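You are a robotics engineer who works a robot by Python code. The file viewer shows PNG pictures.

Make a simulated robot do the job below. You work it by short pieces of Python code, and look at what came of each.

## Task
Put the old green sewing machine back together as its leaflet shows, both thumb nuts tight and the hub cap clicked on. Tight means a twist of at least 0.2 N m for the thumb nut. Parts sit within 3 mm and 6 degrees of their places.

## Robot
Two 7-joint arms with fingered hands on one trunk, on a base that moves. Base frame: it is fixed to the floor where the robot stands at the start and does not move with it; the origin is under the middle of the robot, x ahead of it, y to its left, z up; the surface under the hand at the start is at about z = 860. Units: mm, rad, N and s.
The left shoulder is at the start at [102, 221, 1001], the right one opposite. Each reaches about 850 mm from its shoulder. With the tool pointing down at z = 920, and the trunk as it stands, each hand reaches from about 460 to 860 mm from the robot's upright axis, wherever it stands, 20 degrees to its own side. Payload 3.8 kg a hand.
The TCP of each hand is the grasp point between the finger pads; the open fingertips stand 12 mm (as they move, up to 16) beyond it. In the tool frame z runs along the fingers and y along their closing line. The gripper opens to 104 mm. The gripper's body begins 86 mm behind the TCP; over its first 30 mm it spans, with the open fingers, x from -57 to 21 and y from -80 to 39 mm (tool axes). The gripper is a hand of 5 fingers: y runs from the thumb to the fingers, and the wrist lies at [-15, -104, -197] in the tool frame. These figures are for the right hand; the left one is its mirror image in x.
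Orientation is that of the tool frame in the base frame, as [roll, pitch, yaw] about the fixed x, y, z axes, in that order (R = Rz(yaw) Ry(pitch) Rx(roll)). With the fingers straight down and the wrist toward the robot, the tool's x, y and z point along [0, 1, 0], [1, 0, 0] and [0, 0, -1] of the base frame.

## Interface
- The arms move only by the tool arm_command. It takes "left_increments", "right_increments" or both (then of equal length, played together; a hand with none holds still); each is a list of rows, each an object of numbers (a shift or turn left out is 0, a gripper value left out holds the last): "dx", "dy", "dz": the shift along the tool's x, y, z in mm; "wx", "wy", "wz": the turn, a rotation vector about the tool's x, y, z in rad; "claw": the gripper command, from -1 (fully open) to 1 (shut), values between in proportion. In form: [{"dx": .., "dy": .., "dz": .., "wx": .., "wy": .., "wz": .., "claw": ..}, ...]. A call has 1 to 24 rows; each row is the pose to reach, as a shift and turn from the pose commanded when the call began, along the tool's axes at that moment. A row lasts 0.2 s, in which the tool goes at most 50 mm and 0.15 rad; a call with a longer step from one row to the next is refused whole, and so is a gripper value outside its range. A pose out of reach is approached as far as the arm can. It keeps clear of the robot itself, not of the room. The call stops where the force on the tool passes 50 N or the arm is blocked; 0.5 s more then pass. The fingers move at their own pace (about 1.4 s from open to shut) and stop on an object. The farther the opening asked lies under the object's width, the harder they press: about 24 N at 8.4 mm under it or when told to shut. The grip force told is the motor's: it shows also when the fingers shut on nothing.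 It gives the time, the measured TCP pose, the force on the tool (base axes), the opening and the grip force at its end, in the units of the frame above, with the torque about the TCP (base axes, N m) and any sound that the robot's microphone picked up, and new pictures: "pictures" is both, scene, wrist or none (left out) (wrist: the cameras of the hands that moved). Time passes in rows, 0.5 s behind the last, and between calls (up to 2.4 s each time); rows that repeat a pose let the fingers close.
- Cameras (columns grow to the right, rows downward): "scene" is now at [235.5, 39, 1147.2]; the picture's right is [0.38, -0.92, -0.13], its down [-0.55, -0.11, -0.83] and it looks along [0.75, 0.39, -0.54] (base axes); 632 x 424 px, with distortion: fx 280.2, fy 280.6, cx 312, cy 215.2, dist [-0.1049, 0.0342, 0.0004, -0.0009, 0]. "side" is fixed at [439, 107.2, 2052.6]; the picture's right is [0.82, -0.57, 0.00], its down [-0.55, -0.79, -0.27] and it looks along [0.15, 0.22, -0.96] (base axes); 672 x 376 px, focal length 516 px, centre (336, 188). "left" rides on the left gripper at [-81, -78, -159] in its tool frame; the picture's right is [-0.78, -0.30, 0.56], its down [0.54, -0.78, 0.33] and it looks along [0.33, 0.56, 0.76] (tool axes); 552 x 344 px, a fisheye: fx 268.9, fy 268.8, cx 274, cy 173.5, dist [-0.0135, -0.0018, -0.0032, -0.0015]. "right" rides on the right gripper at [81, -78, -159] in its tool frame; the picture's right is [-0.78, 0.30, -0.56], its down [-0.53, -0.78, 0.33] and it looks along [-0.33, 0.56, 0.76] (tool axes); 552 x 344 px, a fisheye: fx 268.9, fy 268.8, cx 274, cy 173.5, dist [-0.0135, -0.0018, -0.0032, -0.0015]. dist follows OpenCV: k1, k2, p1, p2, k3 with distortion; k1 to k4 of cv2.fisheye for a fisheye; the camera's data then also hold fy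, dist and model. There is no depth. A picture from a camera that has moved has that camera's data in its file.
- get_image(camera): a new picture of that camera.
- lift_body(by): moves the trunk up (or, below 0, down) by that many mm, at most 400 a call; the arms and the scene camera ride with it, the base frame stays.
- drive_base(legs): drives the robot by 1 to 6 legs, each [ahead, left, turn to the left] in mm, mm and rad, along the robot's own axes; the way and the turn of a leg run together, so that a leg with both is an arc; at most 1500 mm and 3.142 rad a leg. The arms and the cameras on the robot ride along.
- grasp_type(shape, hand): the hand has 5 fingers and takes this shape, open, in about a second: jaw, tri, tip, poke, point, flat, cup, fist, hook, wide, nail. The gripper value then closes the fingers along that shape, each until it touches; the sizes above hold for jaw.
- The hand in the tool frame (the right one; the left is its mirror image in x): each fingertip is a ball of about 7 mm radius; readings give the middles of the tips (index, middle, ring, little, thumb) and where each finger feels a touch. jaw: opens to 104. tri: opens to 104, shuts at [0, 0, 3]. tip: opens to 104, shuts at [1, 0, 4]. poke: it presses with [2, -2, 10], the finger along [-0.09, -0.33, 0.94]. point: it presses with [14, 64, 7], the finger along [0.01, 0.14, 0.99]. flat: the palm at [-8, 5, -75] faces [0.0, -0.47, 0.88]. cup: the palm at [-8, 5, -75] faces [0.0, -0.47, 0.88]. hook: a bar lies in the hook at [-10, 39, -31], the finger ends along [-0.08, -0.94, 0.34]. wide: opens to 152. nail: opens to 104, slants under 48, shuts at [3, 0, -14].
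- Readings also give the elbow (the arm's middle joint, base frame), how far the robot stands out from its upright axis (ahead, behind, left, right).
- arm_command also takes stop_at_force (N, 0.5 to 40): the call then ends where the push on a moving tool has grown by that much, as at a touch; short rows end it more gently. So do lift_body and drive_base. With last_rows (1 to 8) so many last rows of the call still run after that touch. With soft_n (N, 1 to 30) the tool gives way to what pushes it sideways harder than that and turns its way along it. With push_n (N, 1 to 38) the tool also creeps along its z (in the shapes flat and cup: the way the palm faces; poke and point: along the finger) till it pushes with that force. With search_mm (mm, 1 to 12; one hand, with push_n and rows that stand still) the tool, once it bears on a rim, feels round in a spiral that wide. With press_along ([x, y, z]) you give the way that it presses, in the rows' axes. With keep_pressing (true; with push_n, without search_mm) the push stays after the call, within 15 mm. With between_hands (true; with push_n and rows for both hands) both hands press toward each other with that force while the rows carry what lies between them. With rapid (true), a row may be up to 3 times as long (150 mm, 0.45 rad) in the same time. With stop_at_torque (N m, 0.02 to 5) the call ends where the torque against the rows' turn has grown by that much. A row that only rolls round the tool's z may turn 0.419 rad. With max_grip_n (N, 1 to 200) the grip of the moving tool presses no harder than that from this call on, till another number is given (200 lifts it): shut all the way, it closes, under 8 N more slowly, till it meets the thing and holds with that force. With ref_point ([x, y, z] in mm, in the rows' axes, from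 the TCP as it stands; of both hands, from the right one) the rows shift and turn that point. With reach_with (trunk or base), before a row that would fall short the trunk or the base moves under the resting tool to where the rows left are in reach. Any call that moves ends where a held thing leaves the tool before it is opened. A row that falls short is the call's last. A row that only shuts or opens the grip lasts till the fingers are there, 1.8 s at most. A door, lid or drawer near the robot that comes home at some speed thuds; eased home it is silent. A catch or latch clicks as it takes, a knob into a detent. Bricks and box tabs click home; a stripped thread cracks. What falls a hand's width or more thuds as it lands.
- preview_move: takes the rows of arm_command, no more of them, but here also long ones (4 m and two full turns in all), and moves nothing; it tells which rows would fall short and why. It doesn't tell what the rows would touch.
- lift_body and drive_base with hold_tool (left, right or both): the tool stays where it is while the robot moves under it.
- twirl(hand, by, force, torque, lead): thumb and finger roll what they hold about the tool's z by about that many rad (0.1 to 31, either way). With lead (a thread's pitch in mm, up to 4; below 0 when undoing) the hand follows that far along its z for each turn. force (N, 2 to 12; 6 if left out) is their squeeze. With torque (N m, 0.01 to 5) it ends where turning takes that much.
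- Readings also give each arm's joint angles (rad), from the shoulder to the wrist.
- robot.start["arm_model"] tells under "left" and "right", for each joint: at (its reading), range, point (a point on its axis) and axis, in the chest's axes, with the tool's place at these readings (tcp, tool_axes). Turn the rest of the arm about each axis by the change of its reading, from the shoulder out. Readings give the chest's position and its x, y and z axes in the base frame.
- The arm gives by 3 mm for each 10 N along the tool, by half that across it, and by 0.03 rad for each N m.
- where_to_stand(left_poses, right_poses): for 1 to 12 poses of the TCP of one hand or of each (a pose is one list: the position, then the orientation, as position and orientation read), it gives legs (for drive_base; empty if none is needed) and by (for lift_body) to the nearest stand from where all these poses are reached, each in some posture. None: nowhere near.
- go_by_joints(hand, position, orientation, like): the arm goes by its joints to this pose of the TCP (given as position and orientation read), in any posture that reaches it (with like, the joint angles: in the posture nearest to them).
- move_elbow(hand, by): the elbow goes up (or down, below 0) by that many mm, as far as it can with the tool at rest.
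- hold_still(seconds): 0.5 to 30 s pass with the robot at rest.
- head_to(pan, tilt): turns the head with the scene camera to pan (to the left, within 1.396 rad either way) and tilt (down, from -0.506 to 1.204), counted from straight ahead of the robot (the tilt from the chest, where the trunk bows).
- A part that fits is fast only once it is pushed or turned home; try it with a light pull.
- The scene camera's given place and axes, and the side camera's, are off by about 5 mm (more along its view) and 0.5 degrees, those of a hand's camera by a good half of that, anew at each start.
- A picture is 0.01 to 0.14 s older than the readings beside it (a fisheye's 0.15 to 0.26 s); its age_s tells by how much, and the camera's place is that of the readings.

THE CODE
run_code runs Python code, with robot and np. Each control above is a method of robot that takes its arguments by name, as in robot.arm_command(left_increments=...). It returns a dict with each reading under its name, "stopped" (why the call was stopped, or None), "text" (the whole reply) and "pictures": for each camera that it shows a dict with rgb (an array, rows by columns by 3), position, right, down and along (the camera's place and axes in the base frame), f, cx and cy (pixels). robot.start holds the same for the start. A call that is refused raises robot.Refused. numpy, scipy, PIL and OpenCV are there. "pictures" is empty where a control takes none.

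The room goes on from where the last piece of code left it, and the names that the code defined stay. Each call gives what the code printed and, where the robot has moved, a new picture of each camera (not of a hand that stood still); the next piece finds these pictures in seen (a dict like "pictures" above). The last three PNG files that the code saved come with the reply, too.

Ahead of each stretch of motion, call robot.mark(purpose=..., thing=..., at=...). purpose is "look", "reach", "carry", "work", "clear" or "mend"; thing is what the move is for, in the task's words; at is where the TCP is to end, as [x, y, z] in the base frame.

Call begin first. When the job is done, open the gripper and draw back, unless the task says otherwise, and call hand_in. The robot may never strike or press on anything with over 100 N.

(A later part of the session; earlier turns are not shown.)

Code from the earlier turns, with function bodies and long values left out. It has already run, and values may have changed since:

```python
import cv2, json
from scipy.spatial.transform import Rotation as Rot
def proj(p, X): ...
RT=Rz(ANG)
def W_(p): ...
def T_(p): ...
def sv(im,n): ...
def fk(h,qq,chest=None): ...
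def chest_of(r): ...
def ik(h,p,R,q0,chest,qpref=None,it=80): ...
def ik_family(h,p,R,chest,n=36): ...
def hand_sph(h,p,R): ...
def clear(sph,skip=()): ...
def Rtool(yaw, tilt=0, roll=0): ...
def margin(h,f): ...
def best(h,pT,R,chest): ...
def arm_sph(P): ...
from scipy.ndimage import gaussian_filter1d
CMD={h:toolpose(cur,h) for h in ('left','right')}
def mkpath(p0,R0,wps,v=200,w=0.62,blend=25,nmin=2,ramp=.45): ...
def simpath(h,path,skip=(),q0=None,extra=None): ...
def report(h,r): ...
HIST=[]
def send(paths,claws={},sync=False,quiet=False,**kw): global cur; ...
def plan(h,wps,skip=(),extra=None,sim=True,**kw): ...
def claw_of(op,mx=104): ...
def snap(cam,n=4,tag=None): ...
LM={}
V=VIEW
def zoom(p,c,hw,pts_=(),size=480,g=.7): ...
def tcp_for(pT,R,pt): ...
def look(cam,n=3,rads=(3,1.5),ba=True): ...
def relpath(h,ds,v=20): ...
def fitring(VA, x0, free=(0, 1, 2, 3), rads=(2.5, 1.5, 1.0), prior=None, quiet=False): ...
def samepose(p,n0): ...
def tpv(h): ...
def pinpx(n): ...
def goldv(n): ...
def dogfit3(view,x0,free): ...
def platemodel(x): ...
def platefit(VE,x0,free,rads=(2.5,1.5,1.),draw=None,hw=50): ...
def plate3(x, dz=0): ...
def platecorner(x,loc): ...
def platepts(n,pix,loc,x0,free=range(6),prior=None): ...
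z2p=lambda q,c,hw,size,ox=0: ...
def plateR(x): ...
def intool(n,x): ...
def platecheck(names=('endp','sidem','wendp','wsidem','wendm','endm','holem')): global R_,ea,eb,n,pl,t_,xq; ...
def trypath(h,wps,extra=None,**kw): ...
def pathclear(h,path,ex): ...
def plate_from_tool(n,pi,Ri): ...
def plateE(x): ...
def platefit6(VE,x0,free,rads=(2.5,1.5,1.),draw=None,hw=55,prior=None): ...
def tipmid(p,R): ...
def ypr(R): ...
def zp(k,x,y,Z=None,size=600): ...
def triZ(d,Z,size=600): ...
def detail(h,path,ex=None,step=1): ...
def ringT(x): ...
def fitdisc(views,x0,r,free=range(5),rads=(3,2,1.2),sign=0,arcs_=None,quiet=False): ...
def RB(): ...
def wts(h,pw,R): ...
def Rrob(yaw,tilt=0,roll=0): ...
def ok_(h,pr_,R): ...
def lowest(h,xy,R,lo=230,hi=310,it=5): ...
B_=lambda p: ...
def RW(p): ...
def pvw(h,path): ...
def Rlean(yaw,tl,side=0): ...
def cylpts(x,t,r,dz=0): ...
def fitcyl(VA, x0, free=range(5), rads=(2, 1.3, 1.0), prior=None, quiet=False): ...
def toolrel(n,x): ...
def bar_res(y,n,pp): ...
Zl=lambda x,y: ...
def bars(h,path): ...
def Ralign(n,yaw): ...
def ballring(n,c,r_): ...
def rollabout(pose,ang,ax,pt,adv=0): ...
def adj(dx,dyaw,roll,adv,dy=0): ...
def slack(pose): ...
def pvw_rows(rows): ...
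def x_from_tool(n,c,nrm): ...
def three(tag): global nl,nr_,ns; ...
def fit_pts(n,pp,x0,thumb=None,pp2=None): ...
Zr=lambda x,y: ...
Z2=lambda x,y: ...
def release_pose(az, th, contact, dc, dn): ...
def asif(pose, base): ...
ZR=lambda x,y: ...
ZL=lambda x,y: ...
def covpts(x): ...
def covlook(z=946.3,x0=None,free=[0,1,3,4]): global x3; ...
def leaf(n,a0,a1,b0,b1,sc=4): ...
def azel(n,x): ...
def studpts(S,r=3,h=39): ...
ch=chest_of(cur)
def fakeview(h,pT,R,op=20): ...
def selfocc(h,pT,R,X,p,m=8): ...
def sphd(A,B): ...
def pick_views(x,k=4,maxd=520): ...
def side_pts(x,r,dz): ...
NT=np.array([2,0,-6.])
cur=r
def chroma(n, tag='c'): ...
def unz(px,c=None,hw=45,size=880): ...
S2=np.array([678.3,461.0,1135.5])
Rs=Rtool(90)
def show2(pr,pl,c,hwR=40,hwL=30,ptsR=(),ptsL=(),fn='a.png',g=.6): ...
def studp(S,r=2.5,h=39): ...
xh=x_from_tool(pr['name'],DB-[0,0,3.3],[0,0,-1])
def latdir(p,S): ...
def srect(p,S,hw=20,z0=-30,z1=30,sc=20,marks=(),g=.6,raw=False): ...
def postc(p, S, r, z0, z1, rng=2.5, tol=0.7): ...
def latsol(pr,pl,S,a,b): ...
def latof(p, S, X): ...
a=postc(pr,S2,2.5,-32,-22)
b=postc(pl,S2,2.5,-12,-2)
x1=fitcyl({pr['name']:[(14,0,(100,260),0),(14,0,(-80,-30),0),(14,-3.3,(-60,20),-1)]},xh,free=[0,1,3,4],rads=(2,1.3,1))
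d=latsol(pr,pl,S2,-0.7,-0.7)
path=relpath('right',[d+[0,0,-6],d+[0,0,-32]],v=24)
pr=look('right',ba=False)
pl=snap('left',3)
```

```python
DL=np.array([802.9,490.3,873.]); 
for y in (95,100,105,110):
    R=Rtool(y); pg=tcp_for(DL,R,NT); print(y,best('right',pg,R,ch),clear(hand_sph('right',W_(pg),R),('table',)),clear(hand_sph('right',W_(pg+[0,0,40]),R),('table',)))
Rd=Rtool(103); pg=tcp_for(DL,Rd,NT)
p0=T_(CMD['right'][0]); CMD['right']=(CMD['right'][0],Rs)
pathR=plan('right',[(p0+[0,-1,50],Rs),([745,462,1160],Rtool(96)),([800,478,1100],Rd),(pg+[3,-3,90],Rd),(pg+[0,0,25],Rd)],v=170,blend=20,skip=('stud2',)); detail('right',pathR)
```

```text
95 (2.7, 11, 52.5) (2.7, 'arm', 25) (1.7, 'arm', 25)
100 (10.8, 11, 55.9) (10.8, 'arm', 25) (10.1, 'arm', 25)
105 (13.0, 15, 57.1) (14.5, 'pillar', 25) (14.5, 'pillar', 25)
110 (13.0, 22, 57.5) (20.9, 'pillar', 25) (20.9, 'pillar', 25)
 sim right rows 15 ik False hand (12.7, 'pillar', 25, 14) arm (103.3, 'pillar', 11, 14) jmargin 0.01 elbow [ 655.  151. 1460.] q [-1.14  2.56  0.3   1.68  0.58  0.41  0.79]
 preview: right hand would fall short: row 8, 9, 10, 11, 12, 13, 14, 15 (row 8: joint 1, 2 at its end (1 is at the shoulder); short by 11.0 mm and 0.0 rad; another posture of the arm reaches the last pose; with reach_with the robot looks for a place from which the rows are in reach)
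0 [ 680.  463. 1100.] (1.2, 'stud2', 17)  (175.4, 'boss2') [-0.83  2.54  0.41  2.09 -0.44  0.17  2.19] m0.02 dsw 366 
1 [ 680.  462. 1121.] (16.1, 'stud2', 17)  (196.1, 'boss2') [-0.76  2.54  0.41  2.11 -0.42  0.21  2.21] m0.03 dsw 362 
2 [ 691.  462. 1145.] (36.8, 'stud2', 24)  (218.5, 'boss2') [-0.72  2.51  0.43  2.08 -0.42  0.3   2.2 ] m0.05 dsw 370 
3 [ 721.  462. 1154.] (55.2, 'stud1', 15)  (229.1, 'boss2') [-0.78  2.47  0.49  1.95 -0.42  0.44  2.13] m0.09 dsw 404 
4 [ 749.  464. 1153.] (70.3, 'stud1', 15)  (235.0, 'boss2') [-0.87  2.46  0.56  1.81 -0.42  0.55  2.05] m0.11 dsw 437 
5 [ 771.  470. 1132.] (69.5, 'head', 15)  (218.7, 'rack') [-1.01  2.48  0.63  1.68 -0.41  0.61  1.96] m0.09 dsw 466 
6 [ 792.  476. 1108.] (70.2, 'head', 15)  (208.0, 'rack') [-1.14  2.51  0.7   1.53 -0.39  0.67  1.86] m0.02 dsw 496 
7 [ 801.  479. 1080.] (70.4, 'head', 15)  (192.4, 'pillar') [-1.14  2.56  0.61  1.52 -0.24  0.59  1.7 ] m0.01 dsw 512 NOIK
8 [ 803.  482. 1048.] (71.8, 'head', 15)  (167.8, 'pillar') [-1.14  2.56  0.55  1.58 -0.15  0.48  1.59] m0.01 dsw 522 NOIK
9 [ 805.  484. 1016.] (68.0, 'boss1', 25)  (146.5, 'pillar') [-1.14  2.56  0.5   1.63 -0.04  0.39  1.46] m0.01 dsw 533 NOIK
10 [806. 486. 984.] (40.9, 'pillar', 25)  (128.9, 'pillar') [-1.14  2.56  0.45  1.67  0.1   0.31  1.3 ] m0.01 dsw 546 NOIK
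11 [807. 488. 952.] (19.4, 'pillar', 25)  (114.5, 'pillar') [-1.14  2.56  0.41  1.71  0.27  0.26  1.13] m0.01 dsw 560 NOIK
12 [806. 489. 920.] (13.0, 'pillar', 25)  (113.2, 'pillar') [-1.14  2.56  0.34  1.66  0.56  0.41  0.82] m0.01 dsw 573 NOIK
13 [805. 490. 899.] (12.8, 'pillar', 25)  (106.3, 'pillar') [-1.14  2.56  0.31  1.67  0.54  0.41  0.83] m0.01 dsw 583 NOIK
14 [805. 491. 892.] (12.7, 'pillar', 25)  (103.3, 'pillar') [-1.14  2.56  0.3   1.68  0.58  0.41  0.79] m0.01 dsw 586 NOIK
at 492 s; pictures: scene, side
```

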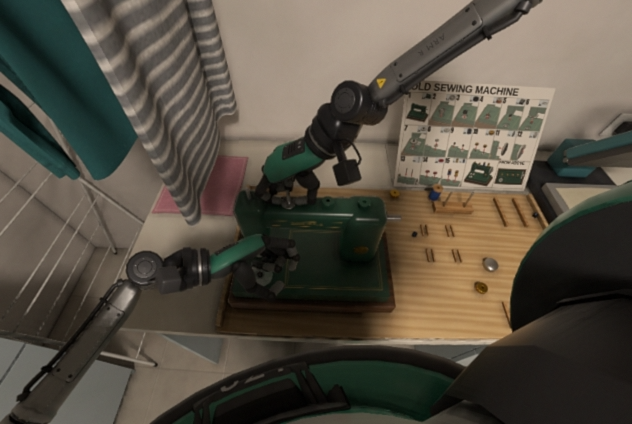

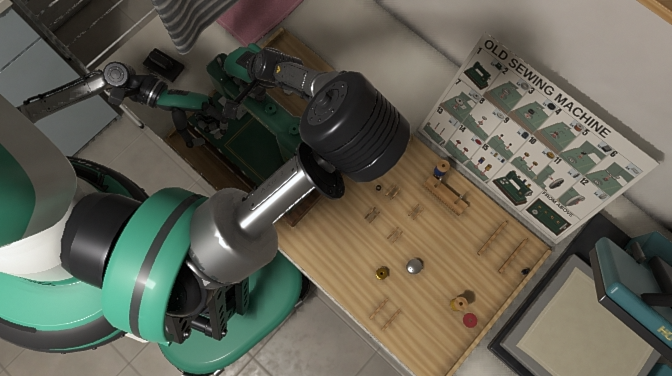

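```python
def fam(h,pT,R,n=48):
    for f in ik_family(h,W_(pT),R,ch,n):
        P=fk(h,f,ch)[2]; print(f.round(2),'elbow',T_(P[3]).round(),'m%.2f'%margin(h,f),clear(arm_sph(P))[:2])
ch=chest_of(cur); print(T_(ch[0]),T_(fk('right',cur['right_joint angles'],ch)[2][0]))
print('stud'); fam('right',[680,462,1145],Rs,36)
print('discL'); fam('right',pg,Rtool(106),36)
```

```text
[ 256.37  392.95 1381.9 ] [ 351.01  267.31 1382.08]
stud
[-0.68  2.54  0.4   2.12  2.77 -0.26 -0.94] elbow [ 600.  126. 1557.] m0.03 (219.1, 'boss2')
[-0.68  2.54  0.4   2.12 -0.37  0.26  2.2 ] elbow [ 600.  126. 1557.] m0.03 (219.2, 'boss2')
[-0.77  2.4   0.53  2.12  2.28 -0.34 -0.54] elbow [ 610.   97. 1525.] m0.17 (216.1, 'boss2')
[-0.77  2.4   0.53  2.12 -0.86  0.34  2.6 ] elbow [ 610.   97. 1525.] m0.17 (216.3, 'boss2')
[ 2.24  0.88 -2.45  2.12  2.   -0.46 -0.34] elbow [ 617.   73. 1489.] m0.12 (212.6, 'boss2')
[ 2.24  0.88 -2.45  2.12 -1.14  0.46  2.8 ] elbow [ 617.   73. 1489.] m0.12 (212.7, 'boss2')
[-0.9   2.26  0.7   2.12  2.   -0.46 -0.34] elbow [ 617.   73. 1489.] m0.25 (212.7, 'boss2')
[-0.9   2.26  0.7   2.12 -1.14  0.46  2.8 ] elbow [ 617.   73. 1489.] m0.20 (212.8, 'boss2')
[ 2.04  0.99 -2.22  2.12  1.82 -0.6  -0.24] elbow [ 621.   54. 1448.] m0.35 (208.8, 'boss2')
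[ 2.04  0.99 -2.22  2.12 -1.32  0.6   2.9 ] elbow [ 621.   54. 1448.] m0.10 (208.9, 'boss2')
[-1.1   2.15  0.92  2.12  1.82 -0.6  -0.24] elbow [ 621.   55. 1448.] m0.05 (208.9, 'boss2')
[-1.1   2.15  0.92  2.12 -1.32  0.6   2.9 ] elbow [ 621.   55. 1448.] m0.05 (209.0, 'boss2')
[ 1.77  1.06 -1.92  2.12  1.69 -0.74 -0.2 ] elbow [ 622.   43. 1406.] m0.39 (204.8, 'boss2')
[ 1.77  1.06 -1.92  2.12 -1.45  0.74  2.94] elbow [ 622.   43. 1406.] m0.06 (204.9, 'boss2')
[ 1.44  1.09 -1.55  2.12  1.58 -0.88 -0.19] elbow [ 619.   38. 1362.] m0.39 (200.6, 'boss2')
[ 1.44  1.09 -1.55  2.12 -1.56  0.88  2.95] elbow [ 619.   38. 1362.] m0.05 (200.7, 'boss2')
[ 1.11  1.06 -1.19  2.12  1.49 -1.03 -0.19] elbow [ 612.   40. 1318.] m0.39 (194.4, 'boss2')
[ 1.11  1.06 -1.19  2.12 -1.66  1.03  2.95] elbow [ 612.   40. 1318.] m0.05 (194.5, 'boss2')
[ 0.85  0.98 -0.9   2.12  1.4  -1.17 -0.21] elbow [ 603.   49. 1275.] m0.39 (183.1, 'boss2')
[ 0.85  0.98 -0.9   2.12 -1.74  1.17  2.93] elbow [ 603.   49. 1275.] m0.08 (183.2, 'boss2')
[ 0.66  0.86 -0.68  2.12  1.31 -1.31 -0.25] elbow [ 590.   64. 1236.] m0.39 (167.6, 'boss2')
[ 0.66  0.86 -0.68  2.12 -1.83  1.31  2.89] elbow [ 590.   64. 1236.] m0.11 (167.6, 'boss2')
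[ 0.54  0.73 -0.51  2.12  1.22 -1.45 -0.29] elbow [ 575.   86. 1200.] m0.39 (144.8, 'pillar')
[ 0.54  0.73 -0.51  2.12 -1.92  1.45  2.85] elbow [ 575.   86. 1200.] m0.15 (144.8, 'pillar')
[ 0.45  0.59 -0.39  2.12  1.12 -1.58 -0.35] elbow [ 558.  113. 1169.] m0.39 (119.8, 'pillar')
[ 0.45  0.59 -0.39  2.12 -2.02  1.58  2.79] elbow [ 558.  113. 1169.] m0.21 (119.8, 'pillar')
[ 0.39  0.44 -0.29  2.12  1.02 -1.71 -0.42] elbow [ 540.  145. 1145.] m0.30 (94.8, 'pillar')
[ 0.39  0.44 -0.29  2.12 -2.12  1.71  2.72] elbow [ 540.  145. 1145.] m0.28 (94.8, 'pillar')
[ 0.35  0.28 -0.2   2.12  0.91 -1.83 -0.5 ] elbow [ 520.  180. 1127.] m0.18 (76.7, 'pillar')
[ 0.35  0.28 -0.2   2.12 -2.24  1.83  2.64] elbow [ 520.  180. 1127.] m0.18 (76.7, 'pillar')
[ 0.32  0.13 -0.12  2.12  0.78 -1.93 -0.6 ] elbow [ 500.  219. 1116.] m0.07 (69.6, 'pillar')
[ 0.32  0.13 -0.12  2.12 -2.37  1.93  2.54] elbow [ 500.  219. 1116.] m0.07 (69.6, 'pillar')
discL
[ 0.62  0.    0.    0.74  0.66 -1.34 -1.61] elbow [ 557.  276. 1161.] m0.41 (-39.3, 'boss2')
[ 0.62  0.    0.    0.74 -2.48  1.34  1.53] elbow [ 557.  276. 1161.] m0.39 (-39.3, 'boss2')
[ 0.62 -0.06  0.16  0.74  0.51 -1.37 -1.66] elbow [ 552.  290. 1162.] m0.34 (-36.7, 'boss2')
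[ 0.62 -0.06  0.16  0.74 -2.63  1.37  1.48] elbow [ 552.  290. 1162.] m0.23 (-36.7, 'boss2')
[ 0.64 -0.13  0.32  0.74  0.36 -1.4  -1.72] elbow [ 548.  304. 1166.] m0.27 (-31.6, 'pillar')
[ 0.64 -0.13  0.32  0.74 -2.78  1.4   1.42] elbow [ 548.  304. 1166.] m0.08 (-31.5, 'pillar')
[ 0.67 -0.19  0.49  0.74  0.2  -1.41 -1.78] elbow [ 546.  317. 1171.] m0.21 (-28.3, 'pillar')
[ 0.7  -0.24  0.66  0.74  0.05 -1.42 -1.84] elbow [ 546.  330. 1178.] m0.16 (-22.1, 'pillar')
[ 0.75 -0.29  0.83  0.74 -0.11 -1.42 -1.9 ] elbow [ 547.  342. 1187.] m0.11 (-19.2, 'boss1')
[ 0.81 -0.33  1.01  0.74 -0.26 -1.41 -1.96] elbow [ 550.  352. 1197.] m0.07 (-14.6, 'boss1')
[ 0.87 -0.36  1.19  0.74 -0.42 -1.39 -2.01] elbow [ 554.  361. 1208.] m0.04 (-8.3, 'boss1')
[ 0.87 -0.36  1.19  0.74  2.73  1.39  1.13] elbow [ 554.  361. 1208.] m0.04 (-8.2, 'boss1')
[ 0.94 -0.38  1.38  0.74 -0.57 -1.36 -2.07] elbow [ 559.  367. 1220.] m0.02 (-0.4, 'boss1')
[ 0.94 -0.38  1.38  0.74  2.57  1.36  1.07] elbow [ 559.  367. 1220.] m0.02 (-0.4, 'boss1')
[ 1.01 -0.39  1.57  0.74 -0.72 -1.33 -2.12] elbow [ 566.  371. 1233.] m0.01 (8.3, 'boss1')
[ 1.01 -0.39  1.57  0.74  2.42  1.33  1.03] elbow [ 566.  371. 1233.] m0.01 (8.4, 'boss1')
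[ 1.08 -0.38  1.76  0.74 -0.87 -1.28 -2.16] elbow [ 574.  373. 1245.] m0.02 (17.5, 'boss1')
[ 1.08 -0.38  1.76  0.74  2.27  1.28  0.98] elbow [ 574.  373. 1245.] m0.02 (17.6, 'boss1')
[ 1.15 -0.36  1.94  0.74 -1.03 -1.23 -2.2 ] elbow [ 582.  373. 1257.] m0.04 (26.9, 'boss1')
[ 1.15 -0.36  1.94  0.74  2.11  1.23  0.95] elbow [ 582.  373. 1257.] m0.04 (26.9, 'boss1')
[ 1.22 -0.33  2.13  0.74 -1.18 -1.18 -2.23] elbow [ 591.  370. 1269.] m0.07 (36.0, 'boss1')
[ 1.22 -0.33  2.13  0.74  1.96  1.18  0.92] elbow [ 591.  370. 1269.] m0.07 (36.0, 'boss1')
[ 1.27 -0.29  2.31  0.74 -1.34 -1.12 -2.25] elbow [ 600.  364. 1279.] m0.11 (41.2, 'pillar')
[ 1.27 -0.29  2.31  0.74  1.8   1.12  0.9 ] elbow [ 600.  364. 1279.] m0.11 (41.3, 'pillar')
[ 1.32 -0.25  2.48  0.74 -1.5  -1.06 -2.26] elbow [ 609.  357. 1288.] m0.09 (45.9, 'pillar')
[ 1.32 -0.25  2.48  0.74  1.65  1.06  0.89] elbow [ 609.  357. 1288.] m0.09 (46.0, 'pillar')
[ 1.32  0.25 -2.49  0.74  0.07  0.72  1.26] elbow [ 650.  256. 1288.] m0.08 (57.7, 'pillar')
[ 1.27  0.3  -2.31  0.74 -0.16  0.73  1.35] elbow [ 649.  244. 1280.] m0.25 (54.7, 'pillar')
[ 1.22  0.34 -2.13  0.74  2.76 -0.74 -1.71] elbow [ 647.  234. 1269.] m0.11 (50.6, 'pillar')
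[ 1.22  0.34 -2.13  0.74 -0.39  0.74  1.43] elbow [ 647.  234. 1269.] m0.43 (50.7, 'pillar')
[ 1.15  0.37 -1.95  0.74  2.54 -0.77 -1.63] elbow [ 642.  225. 1258.] m0.33 (44.5, 'pillar')
[ 1.15  0.37 -1.95  0.74 -0.61  0.77  1.51] elbow [ 642.  225. 1258.] m0.62 (44.5, 'pillar')
[ 1.08  0.39 -1.76  0.74  2.33 -0.81 -1.57] elbow [ 637.  219. 1246.] m0.54 (36.4, 'pillar')
[ 1.08  0.39 -1.76  0.74 -0.81  0.81  1.57] elbow [ 637.  219. 1246.] m0.71 (36.4, 'pillar')
[ 1.01  0.4  -1.57  0.74  2.13 -0.86 -1.52] elbow [ 630.  215. 1233.] m0.71 (27.7, 'pillar')
[ 1.01  0.4  -1.57  0.74 -1.01  0.86  1.62] elbow [ 630.  215. 1233.] m0.71 (27.7, 'pillar')
[ 0.94  0.39 -1.38  0.74  1.94 -0.91 -1.48] elbow [ 622.  213. 1221.] m0.71 (18.7, 'pillar')
[ 0.94  0.39 -1.38  0.74 -1.2   0.91  1.66] elbow [ 622.  213. 1221.] m0.71 (18.7, 'pillar')
[ 0.87  0.37 -1.2   0.74  1.77 -0.97 -1.46] elbow [ 614.  213. 1209.] m0.71 (9.5, 'pillar')
[ 0.87  0.37 -1.2   0.74 -1.37  0.97  1.68] elbow [ 614.  213. 1209.] m0.71 (9.6, 'pillar')
[ 0.81  0.34 -1.01  0.74  1.6  -1.03 -1.46] elbow [ 605.  217. 1197.] m0.71 (0.6, 'pillar')
[ 0.81  0.34 -1.01  0.74 -1.54  1.03  1.69] elbow [ 605.  217. 1197.] m0.71 (0.6, 'pillar')
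[ 0.75  0.3  -0.83  0.74  1.44 -1.09 -1.46] elbow [ 596.  222. 1187.] m0.70 (-8.0, 'pillar')
[ 0.75  0.3  -0.83  0.74 -1.71  1.09  1.68] elbow [ 596.  222. 1187.] m0.70 (-7.9, 'pillar')
[ 0.7   0.25 -0.66  0.74  1.28 -1.14 -1.47] elbow [ 587.  229. 1178.] m0.66 (-15.9, 'pillar')
[ 0.7   0.25 -0.66  0.74 -1.86  1.14  1.67] elbow [ 587.  229. 1178.] m0.66 (-15.8, 'pillar')
[ 0.67  0.2  -0.49  0.74  1.12 -1.2  -1.5 ] elbow [ 578.  239. 1171.] m0.60 (-22.9, 'pillar')
[ 0.67  0.2  -0.49  0.74 -2.02  1.2   1.64] elbow [ 578.  239. 1171.] m0.60 (-22.9, 'pillar')
[ 0.64  0.14 -0.32  0.74  0.97 -1.25 -1.53] elbow [ 570.  250. 1166.] m0.54 (-28.8, 'pillar')
[ 0.64  0.14 -0.32  0.74 -2.17  1.25  1.61] elbow [ 570.  250. 1166.] m0.54 (-28.8, 'pillar')
[ 0.62  0.07 -0.16  0.74  0.82 -1.3  -1.57] elbow [ 563.  262. 1162.] m0.47 (-33.5, 'pillar')
[ 0.62  0.07 -0.16  0.74 -2.32  1.3   1.57] elbow [ 563.  262. 1162.] m0.47 (-33.4, 'pillar')
at 492 s; pictures: none, as the robot has not moved
```

```python
Rd=Rtool(107); pg=tcp_for(DL,Rd,NT)
qa,ok=ik('right',W_([680,461,1175]),Rs,cur['right_joint angles'],ch); print(qa,ok)
def jsim(h,qa,qb,n=15,pr_=True):
    out=[]; LH=hand_sph('left',*CMD['left'])
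    for s in np.linspace(0,1,n):
        q=qa+(qb-qa)*s; t_,R_,P,A=fk(h,q,ch); hs=hand_sph(h,t_,R_); out.append((T_(t_).round(),clear(hs)[:2],clear(arm_sph(P))[:2],round(sphd(hs,LH))))
    if pr_:
        for o in out: print('   ',o)
    return out
pH=np.array([805,485,1165.])
for f in ik_family('right',W_(pH),Rd,ch,36):
    if f[1]<1.5 and margin('right',f)>.12 and f[2]<-1.2:
        o=jsim('right',qa,f,pr_=False); P=np.array([a[0] for a in o]); A_,B_=P[0],P[-1]; u_=(B_-A_)/np.linalg.norm(B_-A_); s_=np.clip((P-A_)@u_,0,np.linalg.norm(B_-A_)); dev=np.linalg.norm(P-A_-s_[:,None]*u_,axis=1).max()
        path=mkpath(W_(pH),Rd,[(W_(pg+[2,-3,90]),Rd),(W_(pg),Rd)],v=170)
        print(f.round(2),'dev',round(dev),'minz',P[:,2].min(),'hand',min(a[1] for a in o),'arm',min(a[2] for a in o)); simpath('right',path,('table',),q0=f)
```

```text
[-0.6   2.52  0.4   2.13 -0.38  0.33  2.25] True
[ 2.09  0.57 -2.45  1.43 -0.3   0.85  1.79] dev 245 minz 1144.0 hand (62.7, 'stud2') arm (159.3, 'pillar')
 sim right rows 12 ik True hand (16.8, 'pillar', 25, 10) arm (53.8, 'pillar', 8, 11) jmargin 0.12 elbow [ 648.  243. 1276.] q [ 1.26  0.31 -2.26  0.73 -0.22  0.75  1.36]
[ 1.98  0.65 -2.26  1.43  2.62 -0.89 -1.22] dev 352 minz 1096.0 hand (62.7, 'stud2') arm (178.1, 'rack')
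 sim right rows 12 ik True hand (16.8, 'pillar', 25, 10) arm (50.2, 'pillar', 8, 11) jmargin 0.14 elbow [ 645.  235. 1266.] q [ 1.2   0.34 -2.1   0.72  2.72 -0.77 -1.71]
[ 1.98  0.65 -2.26  1.43 -0.52  0.89  1.92] dev 254 minz 1150.0 hand (62.7, 'stud2') arm (178.0, 'rack')
 sim right rows 12 ik True hand (16.8, 'pillar', 25, 10) arm (50.2, 'pillar', 8, 11) jmargin 0.30 elbow [ 645.  235. 1266.] q [ 1.2   0.34 -2.1   0.72 -0.42  0.77  1.43]
[ 1.86  0.72 -2.05  1.43  2.42 -0.95 -1.11] dev 370 minz 1107.0 hand (62.7, 'stud2') arm (177.8, 'rack')
 sim right rows 12 ik True hand (16.8, 'pillar', 25, 10) arm (44.0, 'pillar', 7, 11) jmargin 0.34 elbow [ 641.  228. 1256.] q [ 1.15  0.36 -1.94  0.72  2.53 -0.79 -1.65]
[ 1.86  0.72 -2.05  1.43 -0.72  0.95  2.03] dev 258 minz 1154.0 hand (62.7, 'stud2') arm (177.8, 'rack')
 sim right rows 12 ik True hand (16.8, 'pillar', 25, 10) arm (44.0, 'pillar', 7, 11) jmargin 0.50 elbow [ 641.  228. 1256.] q [ 1.15  0.36 -1.94  0.72 -0.61  0.79  1.49]
[ 1.7   0.76 -1.82  1.43  2.23 -1.03 -1.02] dev 383 minz 1115.0 hand (62.7, 'stud2') arm (172.7, 'rack')
 sim right rows 12 ik True hand (16.8, 'pillar', 25, 10) arm (36.6, 'pillar', 7, 11) jmargin 0.53 elbow [ 636.  222. 1245.] q [ 1.08  0.38 -1.76  0.72  2.33 -0.83 -1.59]
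[ 1.7   0.76 -1.82  1.43 -0.91  1.03  2.12] dev 258 minz 1155.0 hand (62.7, 'stud2') arm (172.7, 'rack')
 sim right rows 12 ik True hand (16.8, 'pillar', 25, 10) arm (36.6, 'pillar', 7, 11) jmargin 0.69 elbow [ 636.  222. 1245.] q [ 1.08  0.38 -1.76  0.72 -0.81  0.83  1.55]
[ 1.54  0.77 -1.58  1.43  2.07 -1.12 -0.95] dev 392 minz 1121.0 hand (62.2, 'rack') arm (169.5, 'rack')
 sim right rows 12 ik True hand (16.8, 'pillar', 25, 10) arm (28.2, 'pillar', 7, 11) jmargin 0.69 elbow [ 630.  218. 1233.] q [ 1.01  0.39 -1.57  0.72  2.14 -0.87 -1.54]
[ 1.54  0.77 -1.58  1.43 -1.08  1.12  2.19] dev 258 minz 1156.0 hand (62.7, 'stud2') arm (169.4, 'rack')
 sim right rows 12 ik True hand (16.8, 'pillar', 25, 10) arm (28.2, 'pillar', 7, 11) jmargin 0.69 elbow [ 630.  218. 1233.] q [ 1.01  0.39 -1.57  0.72 -1.    0.87  1.6 ]
[ 1.37  0.76 -1.34  1.43  1.91 -1.22 -0.91] dev 402 minz 1125.0 hand (55.5, 'rack') arm (167.9, 'rack')
 sim right rows 12 ik True hand (16.8, 'pillar', 25, 10) arm (19.0, 'pillar', 7, 11) jmargin 0.69 elbow [ 622.  216. 1221.] q [ 0.94  0.38 -1.38  0.72  1.94 -0.93 -1.51]
[ 1.37  0.76 -1.34  1.43 -1.23  1.22  2.23] dev 256 minz 1155.0 hand (62.7, 'stud2') arm (167.8, 'rack')
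 sim right rows 12 ik True hand (16.8, 'pillar', 25, 10) arm (19.0, 'pillar', 7, 11) jmargin 0.69 elbow [ 622.  216. 1221.] q [ 0.94  0.38 -1.38  0.72 -1.2   0.93  1.63]
at 492 s; pictures: none, as the robot has not moved
```

```python
def tab(nm,pt,yaws,tp=NT,tilt=0,roll=0):
    for y in yaws:
        R=Rtool(y,tilt,roll); pT=tcp_for(pt,R,tp); F=ik_family('right',W_(pT),R,ch,36); o={}
        for f in F:
            P=fk('right',f,ch)[2]; el=ch[1].T@(P[3]-ch[0])
            if f[1]>1.5 or (-el[1]<170 and el[0]<220) or clear(arm_sph(P))[0]<25: continue
            k='+' if f[5]>0 else '-'; o.setdefault(k,[]).append((margin('right',f),f))
        s=''
        for k in '+-':
            if k in o:
                good=[a for a in o[k] if a[0]>.12]; m,f=max(o[k],key=lambda a:a[0]); s+=' %s n%d m%.2f %s'%(k,len(good),m,f.round(1))
        print(nm,y,'hand',clear(hand_sph('right',W_(pT),R),('table','stud1','stud2','bspool','yspool','pinA','pinB','block'))[:2],s)
tab('stud2',[678,461,1130],(0,30,60,90,110)); tab('stud1',[678,530,1130],(0,30,60,90))
tab('spring1',[763,156,873],(0,30,60,90)); tab('spring2',[837,-220,873],(-60,-30,0,30)); tab('nut1',[613,16,873],(-30,0,30,60)); tab('nut2',[898,189,873],(0,30,60,90))
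```

```text
stud2 0 hand (45.3, 'arm')  + n7 m0.24 [ 2.1  0.5 -2.3  2.3 -2.1  1.3 -0.9] - n7 m0.24 [ 2.1  0.5 -2.3  2.3  1.1 -1.3  2.2]
stud2 30 hand (44.8, 'head')  + n9 m0.17 [ 2.1  0.8 -2.3  2.3 -2.3  1.  -1.5] - n14 m0.17 [ 0.1 -0.1 -0.3  2.3 -0.2 -1.8  0.1]
stud2 60 hand (41.4, 'boss1')  + n8 m0.23 [ 2.   1.  -2.2  2.3 -2.1  0.7 -2.3] - n13 m0.23 [ 2.   1.  -2.2  2.3  1.  -0.7  0.9]
stud2 90 hand (39.6, 'boss1')  + n5 m0.32 [ 0.3  0.4 -0.3  2.1 -2.1  1.7  2.7] - n10 m0.40 [ 1.7  1.1 -1.9  2.1  1.6 -0.7 -0.2]
stud2 110 hand (41.2, 'boss1')  + n10 m0.55 [ 1.7  1.  -1.9  2.  -1.2  0.8  2.4] - n10 m0.55 [ 1.7  1.  -1.9  2.   2.  -0.8 -0.8]
stud1 0 hand (27.2, 'shirt')  + n8 m0.45 [ 2.   0.4 -2.1  2.1 -2.   1.4 -1. ] - n8 m0.45 [ 2.   0.4 -2.1  2.1  1.1 -1.4  2.2]
stud1 30 hand (36.0, 'head')  + n9 m0.35 [ 1.9  0.6 -2.1  2.2 -2.2  1.1 -1.5] - n14 m0.35 [ 1.9  0.6 -2.1  2.2  0.9 -1.1  1.7]
stud1 60 hand (36.0, 'head')  + n9 m0.38 [ 1.8  0.8 -2.   2.1 -2.1  0.8 -2.2] - n13 m0.38 [ 1.8  0.8 -2.   2.1  1.  -0.8  1. ]
stud1 90 hand (36.0, 'head')  + n4 m0.27 [ 0.4  0.2 -0.3  2.  -2.4  1.7  2.6] - n13 m0.54 [ 1.8  0.8 -2.   2.   1.7 -0.6 -0.1]
spring1 0 hand (-0.6, 'shaft')  - n15 m0.70 [ 0.4  1.4 -1.3  1.8  0.1 -0.7  1.8]
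spring1 30 hand (47.9, 'shaft')  + n12 m0.45 [-0.3  0.3  0.5  1.7 -2.4  1.   2.5] - n18 m0.81 [ 0.3  1.4 -1.2  1.7  0.2 -0.2  1.2]
spring1 60 hand (42.3, 'plinth')  + n20 m1.01 [ 0.6  1.4 -1.4  1.5 -0.6  0.3  1.7] - n24 m0.94 [-0.2  1.2 -0.5  1.5  1.9 -0.5 -1.1]
spring1 90 hand (33.8, 'plinth')  + n22 m1.21 [ 0.5  1.2 -1.2  1.3 -0.8  0.8  1.3] - n25 m0.95 [-0.   1.  -0.3  1.3  1.8 -1.1 -1.6]
spring2 -60 hand (-5.2, 'pressbase')  + n14 m0.56 [ 0.8  1.2 -1.8  0.6 -1.7  0.4 -1.8] - n28 m0.56 [ 0.1  0.9  0.2  0.6  0.3 -0.7  0.9]
spring2 -30 hand (-4.9, 'platen')  + n13 m0.44 [ 0.7  1.2 -2.1  0.5  0.2  0.2  2.4] - n26 m0.44 [ 0.1  0.9  0.2  0.5  1.1 -0.5 -0.2]
spring2 0 hand (-3.0, 'platen') 
spring2 30 hand (2.0, 'railR') 
nut1 -30 hand (126.0, 'shaft')  - n6 m0.33 [-0.8  0.   0.6  2.   0.1 -0.8  0.6]
nut1 0 hand (164.5, 'plinth')  + n4 m0.37 [-0.7 -0.   0.8  1.9 -2.4  0.8  2.6] - n10 m0.37 [-0.7 -0.   0.8  1.9  0.8 -0.8 -0.5]
nut1 30 hand (187.8, 'plinth')  + n13 m0.49 [-0.7  0.1  0.9  1.8 -2.   1.1  2. ] - n18 m0.49 [-0.7  0.1  0.9  1.8  1.1 -1.1 -1.1]
nut1 60 hand (175.7, 'plinth')  + n16 m0.60 [-0.6  0.2  0.9  1.6 -1.9  1.4  1.5] - n13 m0.60 [-0.6  0.2  0.9  1.6  1.2 -1.4 -1.6]
nut2 0 hand (8.8, 'leaflet')  + n10 m0.21 [ 1.4 -0.1  2.4  1.3  2.6  0.6  1.4] - n17 m1.18 [ 0.7  1.1 -1.3  1.3  0.5 -0.6  1.3]
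nut2 30 hand (16.1, 'leaflet')  + n14 m0.42 [ 0.2  0.4  0.2  1.2 -2.4  0.9  2.5] - n22 m1.15 [ 0.7  1.1 -1.3  1.2  1.4 -0.3 -0. ]
nut2 60 hand (8.5, 'leaflet')  + n21 m0.81 [ 0.9  1.  -1.5  0.8 -0.7  0.6  1.7] - n25 m0.81 [ 0.4  0.5  0.1  0.8  1.1 -1.1 -1.3]
nut2 90 hand (15.8, 'leaflet')
at 492 s; pictures: none, as the robot has not moved
```

```python
res=[]
for pa in ([680,461,1160],[700,430,1160],[720,400,1160]):
  for Ra_ in (Rs,Rtool(100)):
    qa,ok=ik('right',W_(pa),Ra_,cur['right_joint angles'],ch)
    for pH in ([805,485,1130],[805,440,1130],[805,400,1130],[815,360,1130],[805,440,1090]):
      for f in ik_family('right',W_(pH),Rd,ch,36):
        if f[1]<1.5 and f[5]>0 and margin('right',f)>.15 and -2.4<f[2]<-2.0:
            o=jsim('right',qa,f,pr_=False); P=np.array([a[0] for a in o]); A_,B_=P[0],P[-1]; u_=(B_-A_)/np.linalg.norm(B_-A_); s_=np.clip((P-A_)@u_,0,np.linalg.norm(B_-A_)); dev=np.linalg.norm(P-A_-s_[:,None]*u_,axis=1).max()
            res.append((round(dev),pa,ypr(Ra_)[0],pH,f.round(2),P[:,2].min(),P[:,1].min(),min(a[1] for a in o),min(a[2] for a in o)))
res.sort(key=lambda a:a[0])
for a in res[:40:2]: print(a)
```

```text
(146, [720, 400, 1160], np.float64(90.0), [815, 360, 1130], array([ 2.01,  0.95, -2.35,  1.53, -0.58,  0.96,  1.74]), np.float64(1110.0), np.float64(220.0), (59.2, 'stud2'), (164.5, 'rack'))
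(153, [700, 430, 1160], np.float64(100.0), [815, 360, 1130], array([ 2.01,  0.95, -2.35,  1.53, -0.58,  0.96,  1.74]), np.float64(1111.0), np.float64(216.0), (48.7, 'stud2'), (164.5, 'rack'))
(154, [720, 400, 1160], np.float64(100.0), [815, 360, 1130], array([ 1.83,  1.03, -2.08,  1.53, -0.77,  1.03,  1.84]), np.float64(1114.0), np.float64(213.0), (57.1, 'stud2'), (165.9, 'rack'))
(158, [700, 430, 1160], np.float64(100.0), [815, 360, 1130], array([ 1.83,  1.03, -2.08,  1.53, -0.77,  1.03,  1.84]), np.float64(1117.0), np.float64(210.0), (48.7, 'stud2'), (165.9, 'rack'))
(166, [680, 461, 1160], np.float64(100.0), [815, 360, 1130], array([ 2.01,  0.95, -2.35,  1.53, -0.58,  0.96,  1.74]), np.float64(1114.0), np.float64(209.0), (48.9, 'stud2'), (164.5, 'rack'))
(173, [680, 461, 1160], np.float64(90.0), [815, 360, 1130], array([ 2.01,  0.95, -2.35,  1.53, -0.58,  0.96,  1.74]), np.float64(1116.0), np.float64(207.0), (49.1, 'stud2'), (164.5, 'rack'))
(176, [680, 461, 1160], np.float64(90.0), [815, 360, 1130], array([ 1.83,  1.03, -2.08,  1.53, -0.77,  1.03,  1.84]), np.float64(1122.0), np.float64(202.0), (49.1, 'stud2'), (165.9, 'rack'))
(182, [700, 430, 1160], np.float64(100.0), [805, 400, 1130], array([ 1.94,  0.9 , -2.25,  1.54, -0.65,  0.92,  1.84]), np.float64(1116.0), np.float64(226.0), (48.7, 'stud2'), (172.1, 'rack'))
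(185, [720, 400, 1160], np.float64(90.0), [805, 440, 1130], array([ 2.  ,  0.74, -2.36,  1.49, -0.48,  0.84,  1.8 ]), np.float64(1111.0), np.float64(242.0), (59.2, 'stud2'), (152.9, 'pillar'))
(187, [720, 400, 1160], np.float64(100.0), [805, 485, 1130], array([ 1.91,  0.64, -2.25,  1.41, -0.53,  0.84,  1.89]), np.float64(1108.0), np.float64(241.0), (57.1, 'stud2'), (144.9, 'pillar'))
(188, [720, 400, 1160], np.float64(100.0), [805, 440, 1090], array([ 1.9 ,  0.73, -2.35,  1.46, -0.49,  0.79,  1.75]), np.float64(1075.0), np.float64(236.0), (48.4, 'head'), (128.9, 'pillar'))
(192, [720, 400, 1160], np.float64(90.0), [805, 440, 1130], array([ 1.86,  0.82, -2.15,  1.49, -0.69,  0.91,  1.92]), np.float64(1115.0), np.float64(235.0), (59.2, 'stud2'), (171.8, 'pillar'))
(193, [720, 400, 1160], np.float64(100.0), [805, 440, 1130], array([ 1.86,  0.82, -2.15,  1.49, -0.69,  0.91,  1.92]), np.float64(1113.0), np.float64(232.0), (57.1, 'stud2'), (171.0, 'pillar'))
(195, [720, 400, 1160], np.float64(100.0), [805, 485, 1130], array([ 1.78,  0.71, -2.05,  1.41, -0.74,  0.9 ,  2.  ]), np.float64(1109.0), np.float64(234.0), (57.1, 'stud2'), (164.4, 'pillar'))
(198, [720, 400, 1160], np.float64(100.0), [805, 440, 1090], array([ 1.76,  0.8 , -2.13,  1.46, -0.71,  0.86,  1.88]), np.float64(1079.0), np.float64(227.0), (57.1, 'stud2'), (147.4, 'pillar'))
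(206, [700, 430, 1160], np.float64(100.0), [805, 440, 1130], array([ 2.  ,  0.74, -2.36,  1.49, -0.48,  0.84,  1.8 ]), np.float64(1112.0), np.float64(238.0), (48.7, 'stud2'), (155.8, 'pillar'))
(215, [700, 430, 1160], np.float64(100.0), [805, 440, 1130], array([ 1.86,  0.82, -2.15,  1.49, -0.69,  0.91,  1.92]), np.float64(1116.0), np.float64(231.0), (48.7, 'stud2'), (173.8, 'pillar'))
(218, [700, 430, 1160], np.float64(90.0), [805, 440, 1130], array([ 1.86,  0.82, -2.15,  1.49, -0.69,  0.91,  1.92]), np.float64(1118.0), np.float64(232.0), (49.8, 'stud2'), (175.3, 'pillar'))
(221, [700, 430, 1160], np.float64(90.0), [805, 440, 1090], array([ 1.9 ,  0.73, -2.35,  1.46, -0.49,  0.79,  1.75]), np.float64(1078.0), np.float64(231.0), (49.8, 'stud2'), (132.8, 'pillar'))
(226, [680, 461, 1160], np.float64(100.0), [805, 440, 1130], array([ 1.86,  0.82, -2.15,  1.49, -0.69,  0.91,  1.92]), np.float64(1119.0), np.float64(227.0), (48.9, 'stud2'), (175.6, 'rack'))
at 492 s; pictures: none, as the robot has not moved
```

```python
p0=T_(CMD['right'][0]); pa=np.array([708,420,1168.])
path=[CMD['right']]*3+mkpath(*CMD['right'],[(W_(p0+[0.5,-0.5,56]),Rs),(W_(pa),Rtool(100))],v=110,blend=12,ramp=.3)
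detail('right',path)
robot.mark(purpose='clear',thing='tension disc (first silver disc)',at=list(W_(pa)))
r=send({'right':path},{'right':claw_of(37)})
pl=snap('left',3); samepose(pl,'L302')
sv(srect(pl,S2,24,-55,10,18),'a.png'); print(r['right_joint angles'])
```

```text
0 [ 680.  463. 1093.] (1.1, 'stud2', 17)  (168.5, 'boss2') [-0.85  2.55  0.42  2.08 -0.44  0.15  2.18] m0.02 dsw 368 
1 [ 680.  463. 1093.] (1.1, 'stud2', 17)  (168.5, 'boss2') [-0.85  2.55  0.42  2.08 -0.44  0.15  2.18] m0.02 dsw 368 
2 [ 680.  463. 1093.] (1.1, 'stud2', 17)  (168.5, 'boss2') [-0.85  2.55  0.42  2.08 -0.44  0.15  2.18] m0.02 dsw 368 
3 [ 680.  463. 1099.] (1.2, 'stud2', 17)  (175.0, 'boss2') [-0.83  2.54  0.41  2.09 -0.44  0.17  2.19] m0.02 dsw 366 
4 [ 680.  463. 1118.] (13.0, 'stud2', 17)  (192.7, 'boss2') [-0.77  2.54  0.41  2.1  -0.42  0.2   2.21] m0.03 dsw 363 
5 [ 681.  463. 1138.] (29.9, 'stud2', 24)  (212.0, 'boss2') [-0.71  2.53  0.41  2.12 -0.41  0.24  2.22] m0.03 dsw 360 
6 [ 685.  455. 1152.] (45.6, 'stud2', 24)  (225.1, 'boss2') [-0.68  2.49  0.41  2.11 -0.42  0.32  2.2 ] m0.08 dsw 364 
7 [ 695.  440. 1159.] (49.1, 'stud2', 15)  (231.8, 'boss2') [-0.68  2.41  0.42  2.07 -0.45  0.43  2.12] m0.15 dsw 377 
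8 [ 705.  425. 1166.] (54.9, 'stud2', 15)  (238.9, 'boss2') [-0.68  2.35  0.43  2.03 -0.46  0.54  2.05] m0.22 dsw 389 
9 [ 708.  420. 1168.] (57.7, 'stud2', 15)  (241.7, 'boss2') [-0.68  2.33  0.43  2.02 -0.46  0.57  2.02] m0.24 dsw 394 
right t=495.8 T [ 708.9   419.92 1168.6 ] yaw 100.1 z [ 0. -0. -1.] F [ 0.24  0.15 -0.2 ] Tq [ 0.04 -0.01 -0.02] open 40.0 grip 0.1 stop: None | cmd-meas [-0.9   0.08 -0.6 ] 0.11
    {"right joints allow a turn about the tool's z of": [0.524, -1.396]}
view L307
[-0.688, 2.307, 0.457, 2.018, -0.511, 0.583, 2.056]
at 496 s; pictures: scene, right, side, a.png
```

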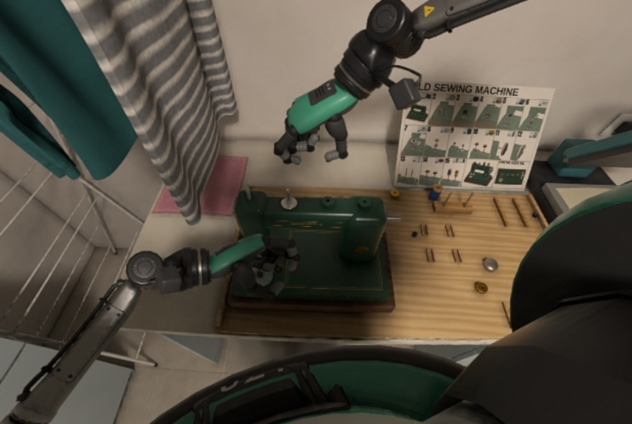

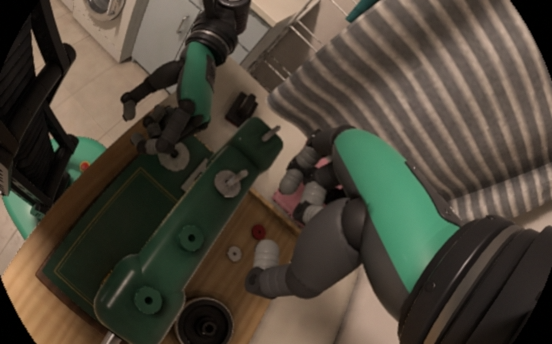

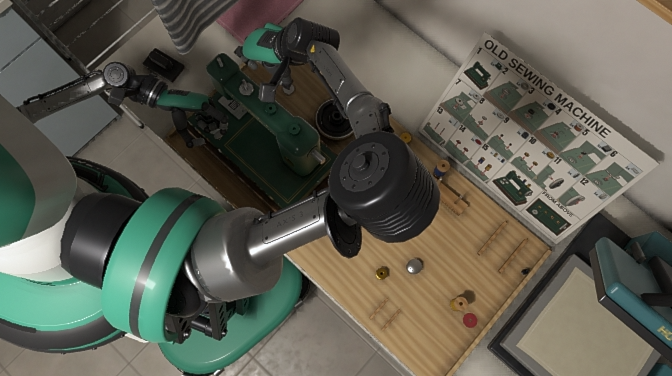

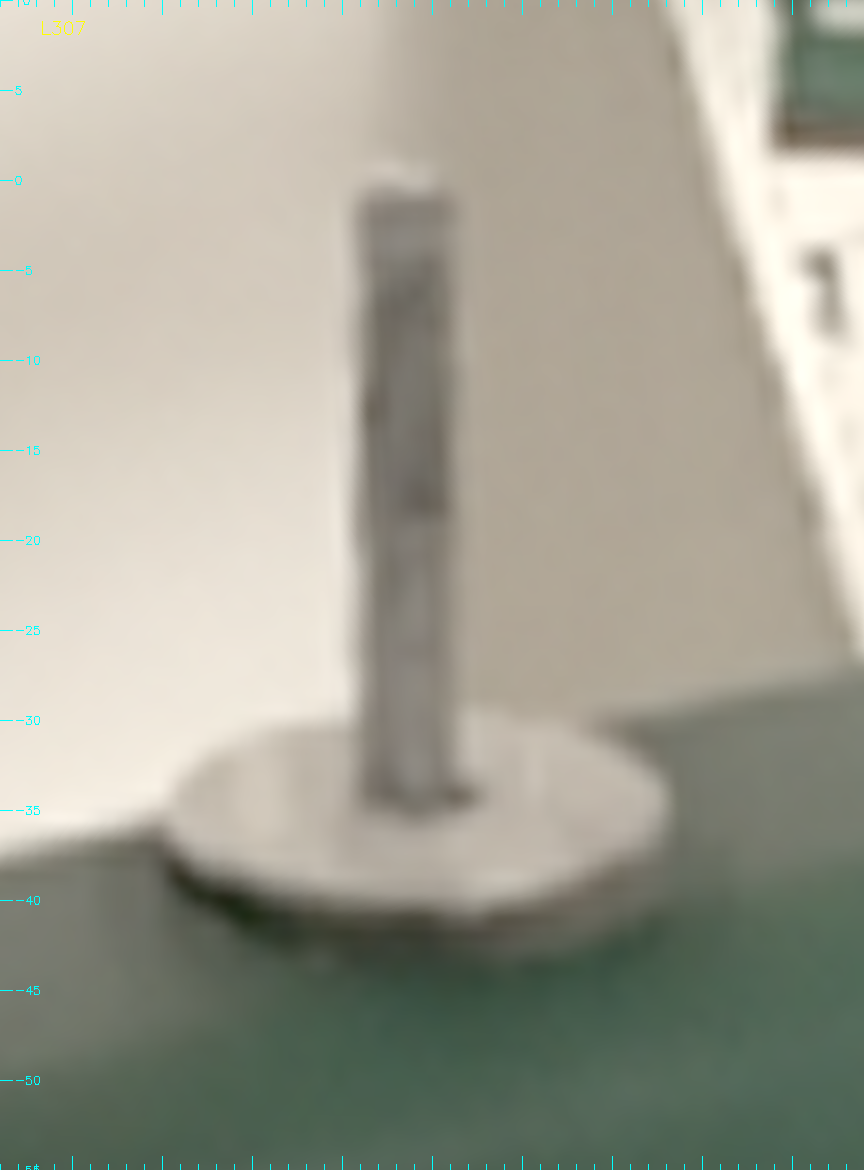

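```python
pr=look('right',n=5); RB1=pr['name']
for k in list(LM):
    if 'disc' in k: LM[k]['gone']=True
ch=chest_of(cur); qa=np.array(cur['right_joint angles']); pH=np.array([808,420,1165.])
c_=[f for f in ik_family('right',W_(pH),Rd,ch,72) if f[1]<1.5 and f[5]>0]; f=min(c_,key=lambda f:abs(f[2]+2.25)); print(f)
o=jsim('right',qa,f)
path=mkpath(W_(pH),Rd,[(W_([806,478,1075]),Rd),(W_(pg+[2,-3,90]),Rd),(W_(pg),Rd)],v=170); simpath('right',path,('table',),q0=f)
def rpy(R): return Rot.from_matrix(R).as_euler('xyz').tolist()
print(rpy(CMD['right'][1]),cur['right_orientation'])
assert min(a[1][0] for a in o)>40
robot.mark(purpose='reach',thing='tension disc (second silver disc)',at=list(W_(pg)))
try:
    r=robot.go_by_joints(hand='right',position=W_(pH).tolist(),orientation=rpy(Rd),like=f.tolist()); cur=r; HIST.append(r); CMD['right']=(W_(pH),Rd); report('right',r); print(r['right_joint angles']); print(r['text'][:600])
except robot.Refused as e: print('refused',e)
```

```text
view R308
 tcp [ 707.61  420.22 1168.21] cmd-act [ 0.39 -0.22 -0.21] tilt [3.87 3.07] pts 6 crv 0
[ 1.98  0.86 -2.21  1.52 -0.65  0.97  1.91]
    (array([ 708.,  420., 1170.]), (59.1, 'stud2'), (242.7, 'boss2'), 121)
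    (array([ 757.,  364., 1190.]), (114.5, 'stud2'), (240.2, 'rack'), 192)
    (array([ 789.,  311., 1205.]), (139.9, 'pillar'), (231.5, 'rack'), 250)
    (array([ 806.,  270., 1209.]), (156.7, 'pillar'), (230.0, 'rack'), 289)
    (array([ 814.,  243., 1204.]), (164.3, 'pillar'), (232.0, 'rack'), 310)
    (array([ 816.,  235., 1192.]), (159.7, 'pillar'), (235.1, 'rack'), 316)
    (array([ 815.,  244., 1177.]), (144.4, 'pillar'), (237.9, 'rack'), 307)
    (array([ 812.,  268., 1163.]), (123.2, 'pillar'), (239.0, 'rack'), 288)
    (array([ 807.,  302., 1153.]), (103.6, 'pillar'), (237.0, 'rack'), 263)
    (array([ 800.,  340., 1147.]), (94.2, 'pillar'), (217.6, 'pillar'), 237)
    (array([ 791.,  377., 1144.]), (89.7, 'pillar'), (201.2, 'pillar'), 213)
    (array([ 785.,  406., 1144.]), (88.6, 'pillar'), (198.5, 'pillar'), 192)
    (array([ 783.,  425., 1146.]), (95.5, 'pillar'), (191.6, 'rack'), 180)
    (array([ 790.,  430., 1152.]), (101.2, 'stud2'), (174.6, 'rack'), 180)
    (array([ 808.,  420., 1165.]), (115.6, 'stud2'), (159.7, 'rack'), 195)
 sim right rows 12 ik True hand (16.8, 'pillar', 25, 10) arm (47.6, 'pillar', 7, 11) jmargin 0.36 elbow [ 643.  232. 1262.] q [ 1.18  0.35 -2.03  0.72 -0.5   0.78  1.46]
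[3.1415926535897927, 0.0, -2.7435597283903603] [-3.141, 0.001, -2.742]
right t=500.8 T [ 808.16  419.41 1164.  ] yaw 106.9 z [-0.  0. -1.] F [ 0.71 -0.47  0.7 ] Tq [-0.04 -0.    0.01] open 40.0 grip 0.0 stop: None | cmd-meas [-0.16  0.59  1.  ] 0.17
[1.963, 0.869, -2.176, 1.518, -0.663, 0.977, 1.922]
clock: 500.8
left_position: [442.0, 562.3, 1042.8]
left_orientation: [2.748, 0.874, 0.977]
left_wrist_force: [0.1, 0.1, 0.1]
left_torque: [-0.03, -0.01, -0.02]
left_opening: 23.1
left_finger_force: 0.1
left_shape: nail
left_fingertips: [[-2.4, 19.4, -13.1], [7.5, -4.1, -47.6], [24.7, -7.1, -55.1], [36.5, -8.1, -63.0], [-2.0, -18.6, -15.3]]
left_joint angles: [0.173, 0.583, -0.735, 1.908, 1.648, -0.908, -0.286]
left_elbow: [37.2, 800.4, 1130.1]
right_position: [695.1, 588.1, 1164.0]
right_orientation: [3.139, 0.0, -2.623]
right_wrist_force: [0.8, -0.3, 0.7]
right_torque: [-0.04, -0.01, 0.01]
ri
at 501 s; pictures: scene, right, side
```

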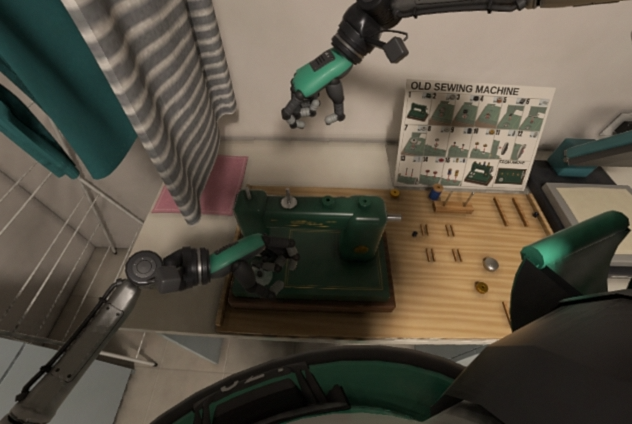

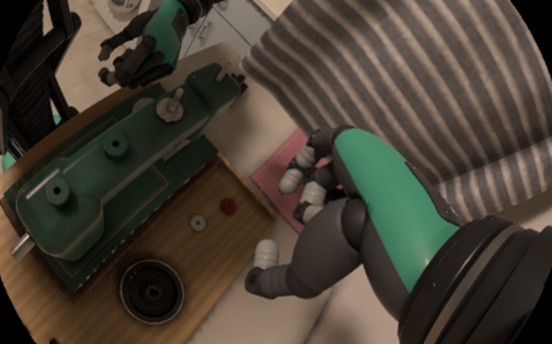

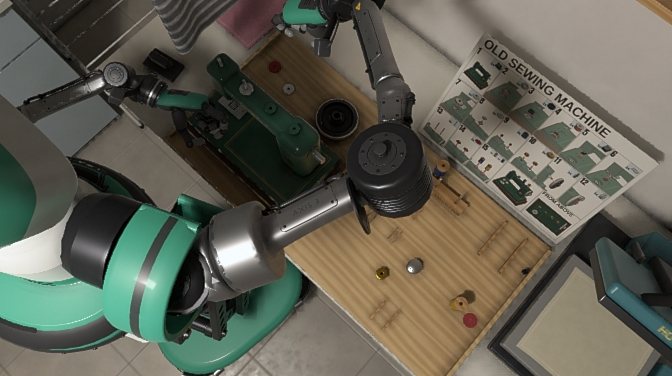

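```python
pr=look('right',n=5); RB2=pr['name']
path=plan('right',[([807,474,1075],Rd),(pg+[2,-2,85],Rd)],v=160,skip=('table',),blend=40)
r=send({'right':path}); print(r['right_joint angles'],T_(r['right_elbow']))
ch=chest_of(cur); pr=look('right',n=4); n=pr['name']
xd=fitring({n:[(0,360,-1)]},[802.9,490.3,876.4,14],free=(0,1),rads=(3,2,1.3))
sv(zoom(V[n],proj(V[n],W_(xd[:3])),24,[side_pts(xd,14,0),side_pts(xd,3.4,0)],size=700,g=.6),'a.png')
path=plan('right',[(pg+[0,0,4],Rd)],v=100,skip=('table',))
```

```text
view R309
 tcp [ 807.79  419.83 1164.47] cmd-act [0.21 0.17 0.53] tilt [-2.16  3.49] pts 5 crv 0
 sim right rows 10 ik True hand (23.3, 'pillar', 25, 9) arm (106.7, 'pillar', 9, 9) jmargin 0.39 elbow [ 667.  188. 1328.] q [ 1.43  0.52 -2.1   1.1  -0.59  0.73  1.67]
 preview: every row is in reach
right t=503.2 T [807.32 488.82 953.  ] yaw 106.9 z [-0.  0. -1.] F [-0.01 -0.51 -0.1 ] Tq [-0.02  0.02  0.03] open 40.0 grip 0.0 stop: None | cmd-meas [-0.51  0.07 -1.  ] 0.28
    {"right joints allow a turn about the tool's z of": [0.524, -0.698]}
[1.417, 0.532, -2.077, 1.093, -0.606, 0.742, 1.672] [ 663.71  184.99 1325.8 ]
view R310
 tcp [807.6  488.67 953.12] cmd-act [-0.79  0.21 -1.12] tilt [-1.79  5.12] pts 2 crv 48
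[802.55 490.05 876.4   14.  ] n 88 med 0.18 [('R310', -0.08)]
 sim right rows 7 ik True hand (16.8, 'pillar', 25, 5) arm (50.5, 'pillar', 7, 6) jmargin 0.49 elbow [ 647.  225. 1264.] q [ 1.19  0.37 -2.    0.77 -0.55  0.77  1.49]
 preview: every row is in reach
at 503 s; pictures: scene, right, side, a.png
```

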